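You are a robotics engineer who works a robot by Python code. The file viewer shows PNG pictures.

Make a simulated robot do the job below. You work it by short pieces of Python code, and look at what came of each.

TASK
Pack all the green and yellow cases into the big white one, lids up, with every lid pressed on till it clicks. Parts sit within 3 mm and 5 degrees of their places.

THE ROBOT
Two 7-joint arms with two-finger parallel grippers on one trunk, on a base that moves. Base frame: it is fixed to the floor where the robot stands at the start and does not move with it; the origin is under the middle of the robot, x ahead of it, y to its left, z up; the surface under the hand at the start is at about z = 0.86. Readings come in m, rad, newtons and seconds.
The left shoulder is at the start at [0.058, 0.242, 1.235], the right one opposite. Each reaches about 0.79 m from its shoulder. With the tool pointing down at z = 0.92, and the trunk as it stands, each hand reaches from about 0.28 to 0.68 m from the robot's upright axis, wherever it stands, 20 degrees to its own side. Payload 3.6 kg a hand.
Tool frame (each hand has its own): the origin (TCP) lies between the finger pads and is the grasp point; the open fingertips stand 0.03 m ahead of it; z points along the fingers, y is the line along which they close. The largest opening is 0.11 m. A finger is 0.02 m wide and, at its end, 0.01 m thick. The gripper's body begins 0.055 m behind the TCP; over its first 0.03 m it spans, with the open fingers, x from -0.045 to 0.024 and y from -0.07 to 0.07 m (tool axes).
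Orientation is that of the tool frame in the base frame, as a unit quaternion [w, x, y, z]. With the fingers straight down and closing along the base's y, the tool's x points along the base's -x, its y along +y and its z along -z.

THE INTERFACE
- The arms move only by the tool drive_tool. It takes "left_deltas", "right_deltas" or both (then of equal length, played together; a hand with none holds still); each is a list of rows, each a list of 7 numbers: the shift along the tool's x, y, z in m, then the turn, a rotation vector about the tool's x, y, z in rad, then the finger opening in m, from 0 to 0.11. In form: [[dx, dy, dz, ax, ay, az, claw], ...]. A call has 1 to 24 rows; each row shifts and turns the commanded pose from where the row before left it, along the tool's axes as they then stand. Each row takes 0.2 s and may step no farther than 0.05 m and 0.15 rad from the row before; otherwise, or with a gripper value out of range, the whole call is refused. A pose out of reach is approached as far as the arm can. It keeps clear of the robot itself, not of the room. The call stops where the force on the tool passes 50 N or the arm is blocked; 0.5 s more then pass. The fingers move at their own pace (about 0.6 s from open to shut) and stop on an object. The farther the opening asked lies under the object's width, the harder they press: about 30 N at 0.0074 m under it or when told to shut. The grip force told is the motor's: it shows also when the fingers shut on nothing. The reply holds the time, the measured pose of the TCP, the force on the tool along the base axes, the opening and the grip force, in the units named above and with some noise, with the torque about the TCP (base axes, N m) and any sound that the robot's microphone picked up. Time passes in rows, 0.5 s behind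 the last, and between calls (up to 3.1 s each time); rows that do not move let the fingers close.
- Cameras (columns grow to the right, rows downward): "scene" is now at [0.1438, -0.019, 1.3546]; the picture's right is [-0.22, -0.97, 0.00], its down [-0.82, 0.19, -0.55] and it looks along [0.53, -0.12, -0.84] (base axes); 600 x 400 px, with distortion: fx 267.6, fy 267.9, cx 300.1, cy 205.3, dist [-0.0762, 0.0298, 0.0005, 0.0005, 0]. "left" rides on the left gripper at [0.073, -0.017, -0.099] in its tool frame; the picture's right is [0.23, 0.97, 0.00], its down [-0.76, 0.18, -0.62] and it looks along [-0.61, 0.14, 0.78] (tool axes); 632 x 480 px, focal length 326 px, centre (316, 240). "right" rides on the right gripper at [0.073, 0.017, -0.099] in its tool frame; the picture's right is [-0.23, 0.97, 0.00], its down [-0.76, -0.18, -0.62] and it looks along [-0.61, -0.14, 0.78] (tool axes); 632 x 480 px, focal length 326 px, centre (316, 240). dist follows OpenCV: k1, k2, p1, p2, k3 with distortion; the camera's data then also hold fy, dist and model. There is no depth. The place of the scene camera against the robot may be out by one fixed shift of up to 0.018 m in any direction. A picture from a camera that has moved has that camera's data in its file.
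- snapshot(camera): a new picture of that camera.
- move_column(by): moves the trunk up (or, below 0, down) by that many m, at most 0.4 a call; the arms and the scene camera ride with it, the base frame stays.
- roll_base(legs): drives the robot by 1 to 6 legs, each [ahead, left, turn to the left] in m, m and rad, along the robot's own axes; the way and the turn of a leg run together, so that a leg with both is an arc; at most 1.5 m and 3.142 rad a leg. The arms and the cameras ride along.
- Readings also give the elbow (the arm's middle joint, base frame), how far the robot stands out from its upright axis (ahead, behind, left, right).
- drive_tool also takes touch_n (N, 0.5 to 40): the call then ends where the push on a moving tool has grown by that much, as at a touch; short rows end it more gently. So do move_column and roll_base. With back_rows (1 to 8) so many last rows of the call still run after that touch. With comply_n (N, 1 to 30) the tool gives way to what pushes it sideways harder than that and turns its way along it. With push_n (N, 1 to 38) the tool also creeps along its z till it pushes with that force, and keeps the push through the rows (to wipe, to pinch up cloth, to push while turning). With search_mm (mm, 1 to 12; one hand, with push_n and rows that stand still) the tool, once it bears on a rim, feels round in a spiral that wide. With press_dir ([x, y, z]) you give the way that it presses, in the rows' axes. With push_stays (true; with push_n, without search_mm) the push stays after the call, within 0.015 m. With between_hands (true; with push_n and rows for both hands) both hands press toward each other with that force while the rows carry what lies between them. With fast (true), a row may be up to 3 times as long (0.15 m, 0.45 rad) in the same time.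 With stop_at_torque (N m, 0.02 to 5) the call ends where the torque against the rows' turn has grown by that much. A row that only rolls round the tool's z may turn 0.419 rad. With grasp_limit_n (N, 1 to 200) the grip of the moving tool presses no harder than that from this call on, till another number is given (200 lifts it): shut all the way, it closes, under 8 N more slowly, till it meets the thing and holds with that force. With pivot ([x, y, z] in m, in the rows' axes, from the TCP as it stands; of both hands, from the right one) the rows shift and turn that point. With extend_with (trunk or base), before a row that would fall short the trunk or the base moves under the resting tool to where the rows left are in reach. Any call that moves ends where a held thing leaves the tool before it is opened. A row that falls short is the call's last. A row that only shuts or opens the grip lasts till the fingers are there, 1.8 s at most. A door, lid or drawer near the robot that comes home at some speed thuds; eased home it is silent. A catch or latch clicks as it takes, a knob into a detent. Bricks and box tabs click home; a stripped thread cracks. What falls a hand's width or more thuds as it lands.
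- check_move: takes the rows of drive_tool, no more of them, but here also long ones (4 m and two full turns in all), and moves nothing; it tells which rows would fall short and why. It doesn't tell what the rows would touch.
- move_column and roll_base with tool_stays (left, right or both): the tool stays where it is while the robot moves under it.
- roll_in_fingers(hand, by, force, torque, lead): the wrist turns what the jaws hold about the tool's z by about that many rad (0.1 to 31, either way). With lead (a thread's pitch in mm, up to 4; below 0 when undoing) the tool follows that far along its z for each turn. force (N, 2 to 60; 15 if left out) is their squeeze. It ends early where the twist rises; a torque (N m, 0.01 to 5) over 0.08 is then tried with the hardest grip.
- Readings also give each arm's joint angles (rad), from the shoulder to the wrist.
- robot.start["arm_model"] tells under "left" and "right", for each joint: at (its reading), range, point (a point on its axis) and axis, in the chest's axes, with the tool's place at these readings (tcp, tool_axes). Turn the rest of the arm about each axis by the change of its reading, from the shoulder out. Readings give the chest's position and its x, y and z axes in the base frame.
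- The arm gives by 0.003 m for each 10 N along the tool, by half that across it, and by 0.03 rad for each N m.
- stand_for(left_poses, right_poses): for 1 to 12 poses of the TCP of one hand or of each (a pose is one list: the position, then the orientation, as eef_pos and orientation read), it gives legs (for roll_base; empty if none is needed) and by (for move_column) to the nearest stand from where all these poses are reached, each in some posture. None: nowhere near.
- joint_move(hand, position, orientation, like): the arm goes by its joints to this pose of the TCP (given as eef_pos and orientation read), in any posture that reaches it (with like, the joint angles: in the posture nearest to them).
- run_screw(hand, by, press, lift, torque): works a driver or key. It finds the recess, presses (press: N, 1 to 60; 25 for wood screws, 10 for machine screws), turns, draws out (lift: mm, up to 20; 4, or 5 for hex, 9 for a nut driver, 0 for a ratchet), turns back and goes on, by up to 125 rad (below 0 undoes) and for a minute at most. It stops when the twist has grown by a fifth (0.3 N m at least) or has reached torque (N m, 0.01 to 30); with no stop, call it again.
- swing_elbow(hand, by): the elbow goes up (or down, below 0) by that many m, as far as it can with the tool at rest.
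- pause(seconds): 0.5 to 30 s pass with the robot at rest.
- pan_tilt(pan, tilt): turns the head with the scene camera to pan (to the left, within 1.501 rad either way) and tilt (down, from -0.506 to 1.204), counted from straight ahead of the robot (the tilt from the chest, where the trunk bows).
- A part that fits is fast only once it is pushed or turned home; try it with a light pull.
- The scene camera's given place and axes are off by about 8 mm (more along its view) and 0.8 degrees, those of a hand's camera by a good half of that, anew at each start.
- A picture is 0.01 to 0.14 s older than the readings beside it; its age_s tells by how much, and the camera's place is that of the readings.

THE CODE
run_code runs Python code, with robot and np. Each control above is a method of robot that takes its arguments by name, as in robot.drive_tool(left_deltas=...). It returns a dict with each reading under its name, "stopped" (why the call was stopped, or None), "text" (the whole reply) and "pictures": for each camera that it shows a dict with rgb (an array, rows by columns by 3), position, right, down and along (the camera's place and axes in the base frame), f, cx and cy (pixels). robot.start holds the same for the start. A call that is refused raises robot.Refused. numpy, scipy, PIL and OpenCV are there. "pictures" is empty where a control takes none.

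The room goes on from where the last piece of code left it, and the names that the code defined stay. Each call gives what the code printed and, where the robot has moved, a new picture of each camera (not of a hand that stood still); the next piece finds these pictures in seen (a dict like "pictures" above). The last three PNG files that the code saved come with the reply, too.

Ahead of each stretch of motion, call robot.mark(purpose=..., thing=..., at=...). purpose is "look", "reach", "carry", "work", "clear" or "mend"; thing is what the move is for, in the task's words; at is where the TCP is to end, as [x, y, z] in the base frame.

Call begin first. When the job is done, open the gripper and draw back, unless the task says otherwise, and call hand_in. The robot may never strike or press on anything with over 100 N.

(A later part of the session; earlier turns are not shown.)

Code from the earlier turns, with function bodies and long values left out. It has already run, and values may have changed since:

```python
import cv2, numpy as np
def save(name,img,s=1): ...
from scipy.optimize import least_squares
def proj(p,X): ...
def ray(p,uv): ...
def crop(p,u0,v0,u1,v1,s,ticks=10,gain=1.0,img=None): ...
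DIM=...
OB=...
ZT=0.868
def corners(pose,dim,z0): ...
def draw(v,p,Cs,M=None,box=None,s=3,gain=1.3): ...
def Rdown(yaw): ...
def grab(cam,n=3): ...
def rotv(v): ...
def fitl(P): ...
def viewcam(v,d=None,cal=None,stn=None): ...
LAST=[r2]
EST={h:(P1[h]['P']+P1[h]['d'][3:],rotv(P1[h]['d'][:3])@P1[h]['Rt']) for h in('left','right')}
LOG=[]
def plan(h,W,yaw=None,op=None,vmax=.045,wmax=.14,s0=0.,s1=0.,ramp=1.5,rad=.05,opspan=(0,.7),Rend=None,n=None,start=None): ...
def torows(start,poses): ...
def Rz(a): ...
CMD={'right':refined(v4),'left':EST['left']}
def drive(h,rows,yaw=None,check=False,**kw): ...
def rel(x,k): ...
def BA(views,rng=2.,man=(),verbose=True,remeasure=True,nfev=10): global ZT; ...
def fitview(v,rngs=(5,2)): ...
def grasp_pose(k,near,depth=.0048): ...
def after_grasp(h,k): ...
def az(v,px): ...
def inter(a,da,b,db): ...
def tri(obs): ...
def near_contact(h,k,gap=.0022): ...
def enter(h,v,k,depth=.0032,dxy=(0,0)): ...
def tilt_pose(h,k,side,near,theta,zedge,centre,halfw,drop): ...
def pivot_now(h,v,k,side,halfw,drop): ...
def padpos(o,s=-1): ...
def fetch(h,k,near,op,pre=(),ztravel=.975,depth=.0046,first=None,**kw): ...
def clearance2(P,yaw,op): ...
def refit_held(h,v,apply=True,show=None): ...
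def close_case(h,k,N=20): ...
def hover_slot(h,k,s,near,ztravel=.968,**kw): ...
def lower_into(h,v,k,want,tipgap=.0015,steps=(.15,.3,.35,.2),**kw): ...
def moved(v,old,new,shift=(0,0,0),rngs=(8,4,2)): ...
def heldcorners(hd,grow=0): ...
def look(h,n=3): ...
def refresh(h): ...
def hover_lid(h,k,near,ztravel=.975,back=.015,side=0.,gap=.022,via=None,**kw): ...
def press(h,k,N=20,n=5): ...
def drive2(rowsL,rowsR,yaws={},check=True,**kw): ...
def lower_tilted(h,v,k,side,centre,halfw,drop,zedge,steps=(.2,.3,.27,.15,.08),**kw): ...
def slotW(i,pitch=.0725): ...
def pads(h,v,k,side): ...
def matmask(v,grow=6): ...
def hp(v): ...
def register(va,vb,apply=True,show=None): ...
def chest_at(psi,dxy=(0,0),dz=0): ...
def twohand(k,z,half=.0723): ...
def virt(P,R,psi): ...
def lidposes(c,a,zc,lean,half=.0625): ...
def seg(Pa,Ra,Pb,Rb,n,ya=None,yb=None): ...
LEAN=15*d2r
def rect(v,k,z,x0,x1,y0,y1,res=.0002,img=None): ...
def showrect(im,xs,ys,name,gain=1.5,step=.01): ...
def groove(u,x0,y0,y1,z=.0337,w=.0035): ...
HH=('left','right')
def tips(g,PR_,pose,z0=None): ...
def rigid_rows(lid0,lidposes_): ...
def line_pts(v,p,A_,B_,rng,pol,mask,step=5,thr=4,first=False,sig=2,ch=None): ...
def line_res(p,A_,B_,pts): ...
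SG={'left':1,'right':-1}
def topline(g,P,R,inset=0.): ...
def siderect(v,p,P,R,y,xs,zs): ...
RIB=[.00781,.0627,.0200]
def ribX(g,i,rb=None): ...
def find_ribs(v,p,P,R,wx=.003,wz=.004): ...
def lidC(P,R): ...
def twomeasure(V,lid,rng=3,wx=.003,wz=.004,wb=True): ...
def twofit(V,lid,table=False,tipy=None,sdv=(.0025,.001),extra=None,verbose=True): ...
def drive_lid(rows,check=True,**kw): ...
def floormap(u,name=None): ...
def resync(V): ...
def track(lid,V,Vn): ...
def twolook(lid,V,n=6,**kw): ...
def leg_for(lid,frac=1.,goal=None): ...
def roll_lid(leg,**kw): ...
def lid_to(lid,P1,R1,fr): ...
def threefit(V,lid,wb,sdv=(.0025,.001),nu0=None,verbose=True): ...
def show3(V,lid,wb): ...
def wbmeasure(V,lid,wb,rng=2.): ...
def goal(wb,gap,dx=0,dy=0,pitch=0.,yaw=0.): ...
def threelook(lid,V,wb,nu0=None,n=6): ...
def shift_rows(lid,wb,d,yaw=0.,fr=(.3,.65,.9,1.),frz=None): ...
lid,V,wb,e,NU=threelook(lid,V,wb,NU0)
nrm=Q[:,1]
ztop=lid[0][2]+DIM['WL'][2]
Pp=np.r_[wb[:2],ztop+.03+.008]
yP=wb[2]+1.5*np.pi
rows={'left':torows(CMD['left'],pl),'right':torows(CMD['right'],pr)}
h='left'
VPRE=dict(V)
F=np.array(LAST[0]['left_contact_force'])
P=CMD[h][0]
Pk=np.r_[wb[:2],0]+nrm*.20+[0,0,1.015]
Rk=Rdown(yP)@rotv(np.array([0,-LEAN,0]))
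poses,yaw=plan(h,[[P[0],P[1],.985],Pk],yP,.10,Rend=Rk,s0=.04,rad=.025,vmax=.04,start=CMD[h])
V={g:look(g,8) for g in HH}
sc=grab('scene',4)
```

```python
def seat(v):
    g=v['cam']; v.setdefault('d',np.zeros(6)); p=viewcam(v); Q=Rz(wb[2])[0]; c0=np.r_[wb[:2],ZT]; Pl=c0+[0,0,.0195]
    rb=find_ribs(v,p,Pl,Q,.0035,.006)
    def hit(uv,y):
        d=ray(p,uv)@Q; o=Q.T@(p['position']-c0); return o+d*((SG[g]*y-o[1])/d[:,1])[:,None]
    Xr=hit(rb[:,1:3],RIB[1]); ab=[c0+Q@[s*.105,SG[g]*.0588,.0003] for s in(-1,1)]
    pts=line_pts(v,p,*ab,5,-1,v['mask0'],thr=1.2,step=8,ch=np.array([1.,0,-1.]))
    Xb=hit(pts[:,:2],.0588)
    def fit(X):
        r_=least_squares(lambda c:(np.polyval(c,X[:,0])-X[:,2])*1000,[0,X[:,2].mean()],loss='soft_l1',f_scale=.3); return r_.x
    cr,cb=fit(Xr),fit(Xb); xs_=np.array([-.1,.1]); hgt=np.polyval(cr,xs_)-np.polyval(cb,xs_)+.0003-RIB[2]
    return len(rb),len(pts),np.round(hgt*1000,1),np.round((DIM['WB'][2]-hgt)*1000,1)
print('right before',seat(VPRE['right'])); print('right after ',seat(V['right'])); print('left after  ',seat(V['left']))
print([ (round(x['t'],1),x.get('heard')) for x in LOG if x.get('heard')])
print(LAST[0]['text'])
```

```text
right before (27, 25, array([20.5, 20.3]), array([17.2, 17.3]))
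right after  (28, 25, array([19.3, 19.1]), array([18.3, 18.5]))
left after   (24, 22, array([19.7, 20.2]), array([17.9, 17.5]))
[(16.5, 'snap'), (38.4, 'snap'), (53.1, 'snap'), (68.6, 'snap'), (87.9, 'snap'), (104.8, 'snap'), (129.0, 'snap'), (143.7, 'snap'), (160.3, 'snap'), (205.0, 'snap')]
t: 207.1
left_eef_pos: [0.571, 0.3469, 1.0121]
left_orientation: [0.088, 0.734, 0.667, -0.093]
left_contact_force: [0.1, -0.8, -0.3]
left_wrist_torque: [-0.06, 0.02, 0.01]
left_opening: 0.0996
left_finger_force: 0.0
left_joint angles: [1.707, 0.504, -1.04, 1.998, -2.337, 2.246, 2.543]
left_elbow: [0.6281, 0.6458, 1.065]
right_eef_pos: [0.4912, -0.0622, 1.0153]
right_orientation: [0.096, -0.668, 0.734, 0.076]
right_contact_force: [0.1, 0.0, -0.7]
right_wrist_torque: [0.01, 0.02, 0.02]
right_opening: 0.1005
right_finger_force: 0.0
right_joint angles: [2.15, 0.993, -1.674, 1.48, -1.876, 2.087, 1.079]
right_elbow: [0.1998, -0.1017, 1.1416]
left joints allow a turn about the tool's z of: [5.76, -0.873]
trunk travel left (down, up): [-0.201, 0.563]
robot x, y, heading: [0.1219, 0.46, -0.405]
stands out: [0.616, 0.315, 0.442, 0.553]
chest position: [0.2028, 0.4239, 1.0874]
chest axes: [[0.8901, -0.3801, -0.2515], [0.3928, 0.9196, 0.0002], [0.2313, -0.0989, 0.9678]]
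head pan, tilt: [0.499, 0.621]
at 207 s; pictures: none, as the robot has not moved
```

```python
Q=Rz(wb[2])[0]; c0=np.r_[wb[:2],ZT]; p=viewcam(VPRE['right']); out={}
lines={'case bottom':([c0+Q@[s*.1,-.0588,.0003] for s in(-1,1)],-1,None),'lid right edge':([c0+Q@[s*.1,-.0624,.0415] for s in(-1,1)],1,None),'lid left edge':([c0+Q@[s*.1,.0624,.0415] for s in(-1,1)],-1,np.array([-.5,0,1.]))}
for nm,(ab,pol,ch) in lines.items():
    m=[]
    for u in(VPRE['right'],V['right']):
        pts=line_pts(u,p,*ab,3.5,pol,np.zeros_like(u['mask0']),thr=2,step=8,ch=ch); e_=line_res(p,*ab,pts); m.append((np.median(e_),len(pts)))
    k=line_res(p,*ab,proj(p,np.mean(ab,0)[None]+[0,0,.001]))[0]; out[nm]=(m[1][0]-m[0][0],k); print(nm,np.round(m,2).tolist(),'shift px %.2f, px per mm up %.2f'%out[nm])
for nm in('lid right edge','lid left edge'): print(nm,'drop mm %.2f'%(-(out[nm][0]-out['case bottom'][0]*out[nm][1]/out['case bottom'][1])/out[nm][1]))
```

```text
case bottom [[1.43, 24.0], [1.37, 24.0]] shift px -0.06, px per mm up 0.75
lid right edge [[1.84, 27.0], [0.63, 27.0]] shift px -1.21, px per mm up 0.89
lid left edge [[1.29, 19.0], [0.14, 20.0]] shift px -1.14, px per mm up 0.76
lid right edge drop mm 1.29
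lid left edge drop mm 1.42
at 207 s; pictures: none, as the robot has not moved
```

Request:
hand_in()

```text
Handed in.
```

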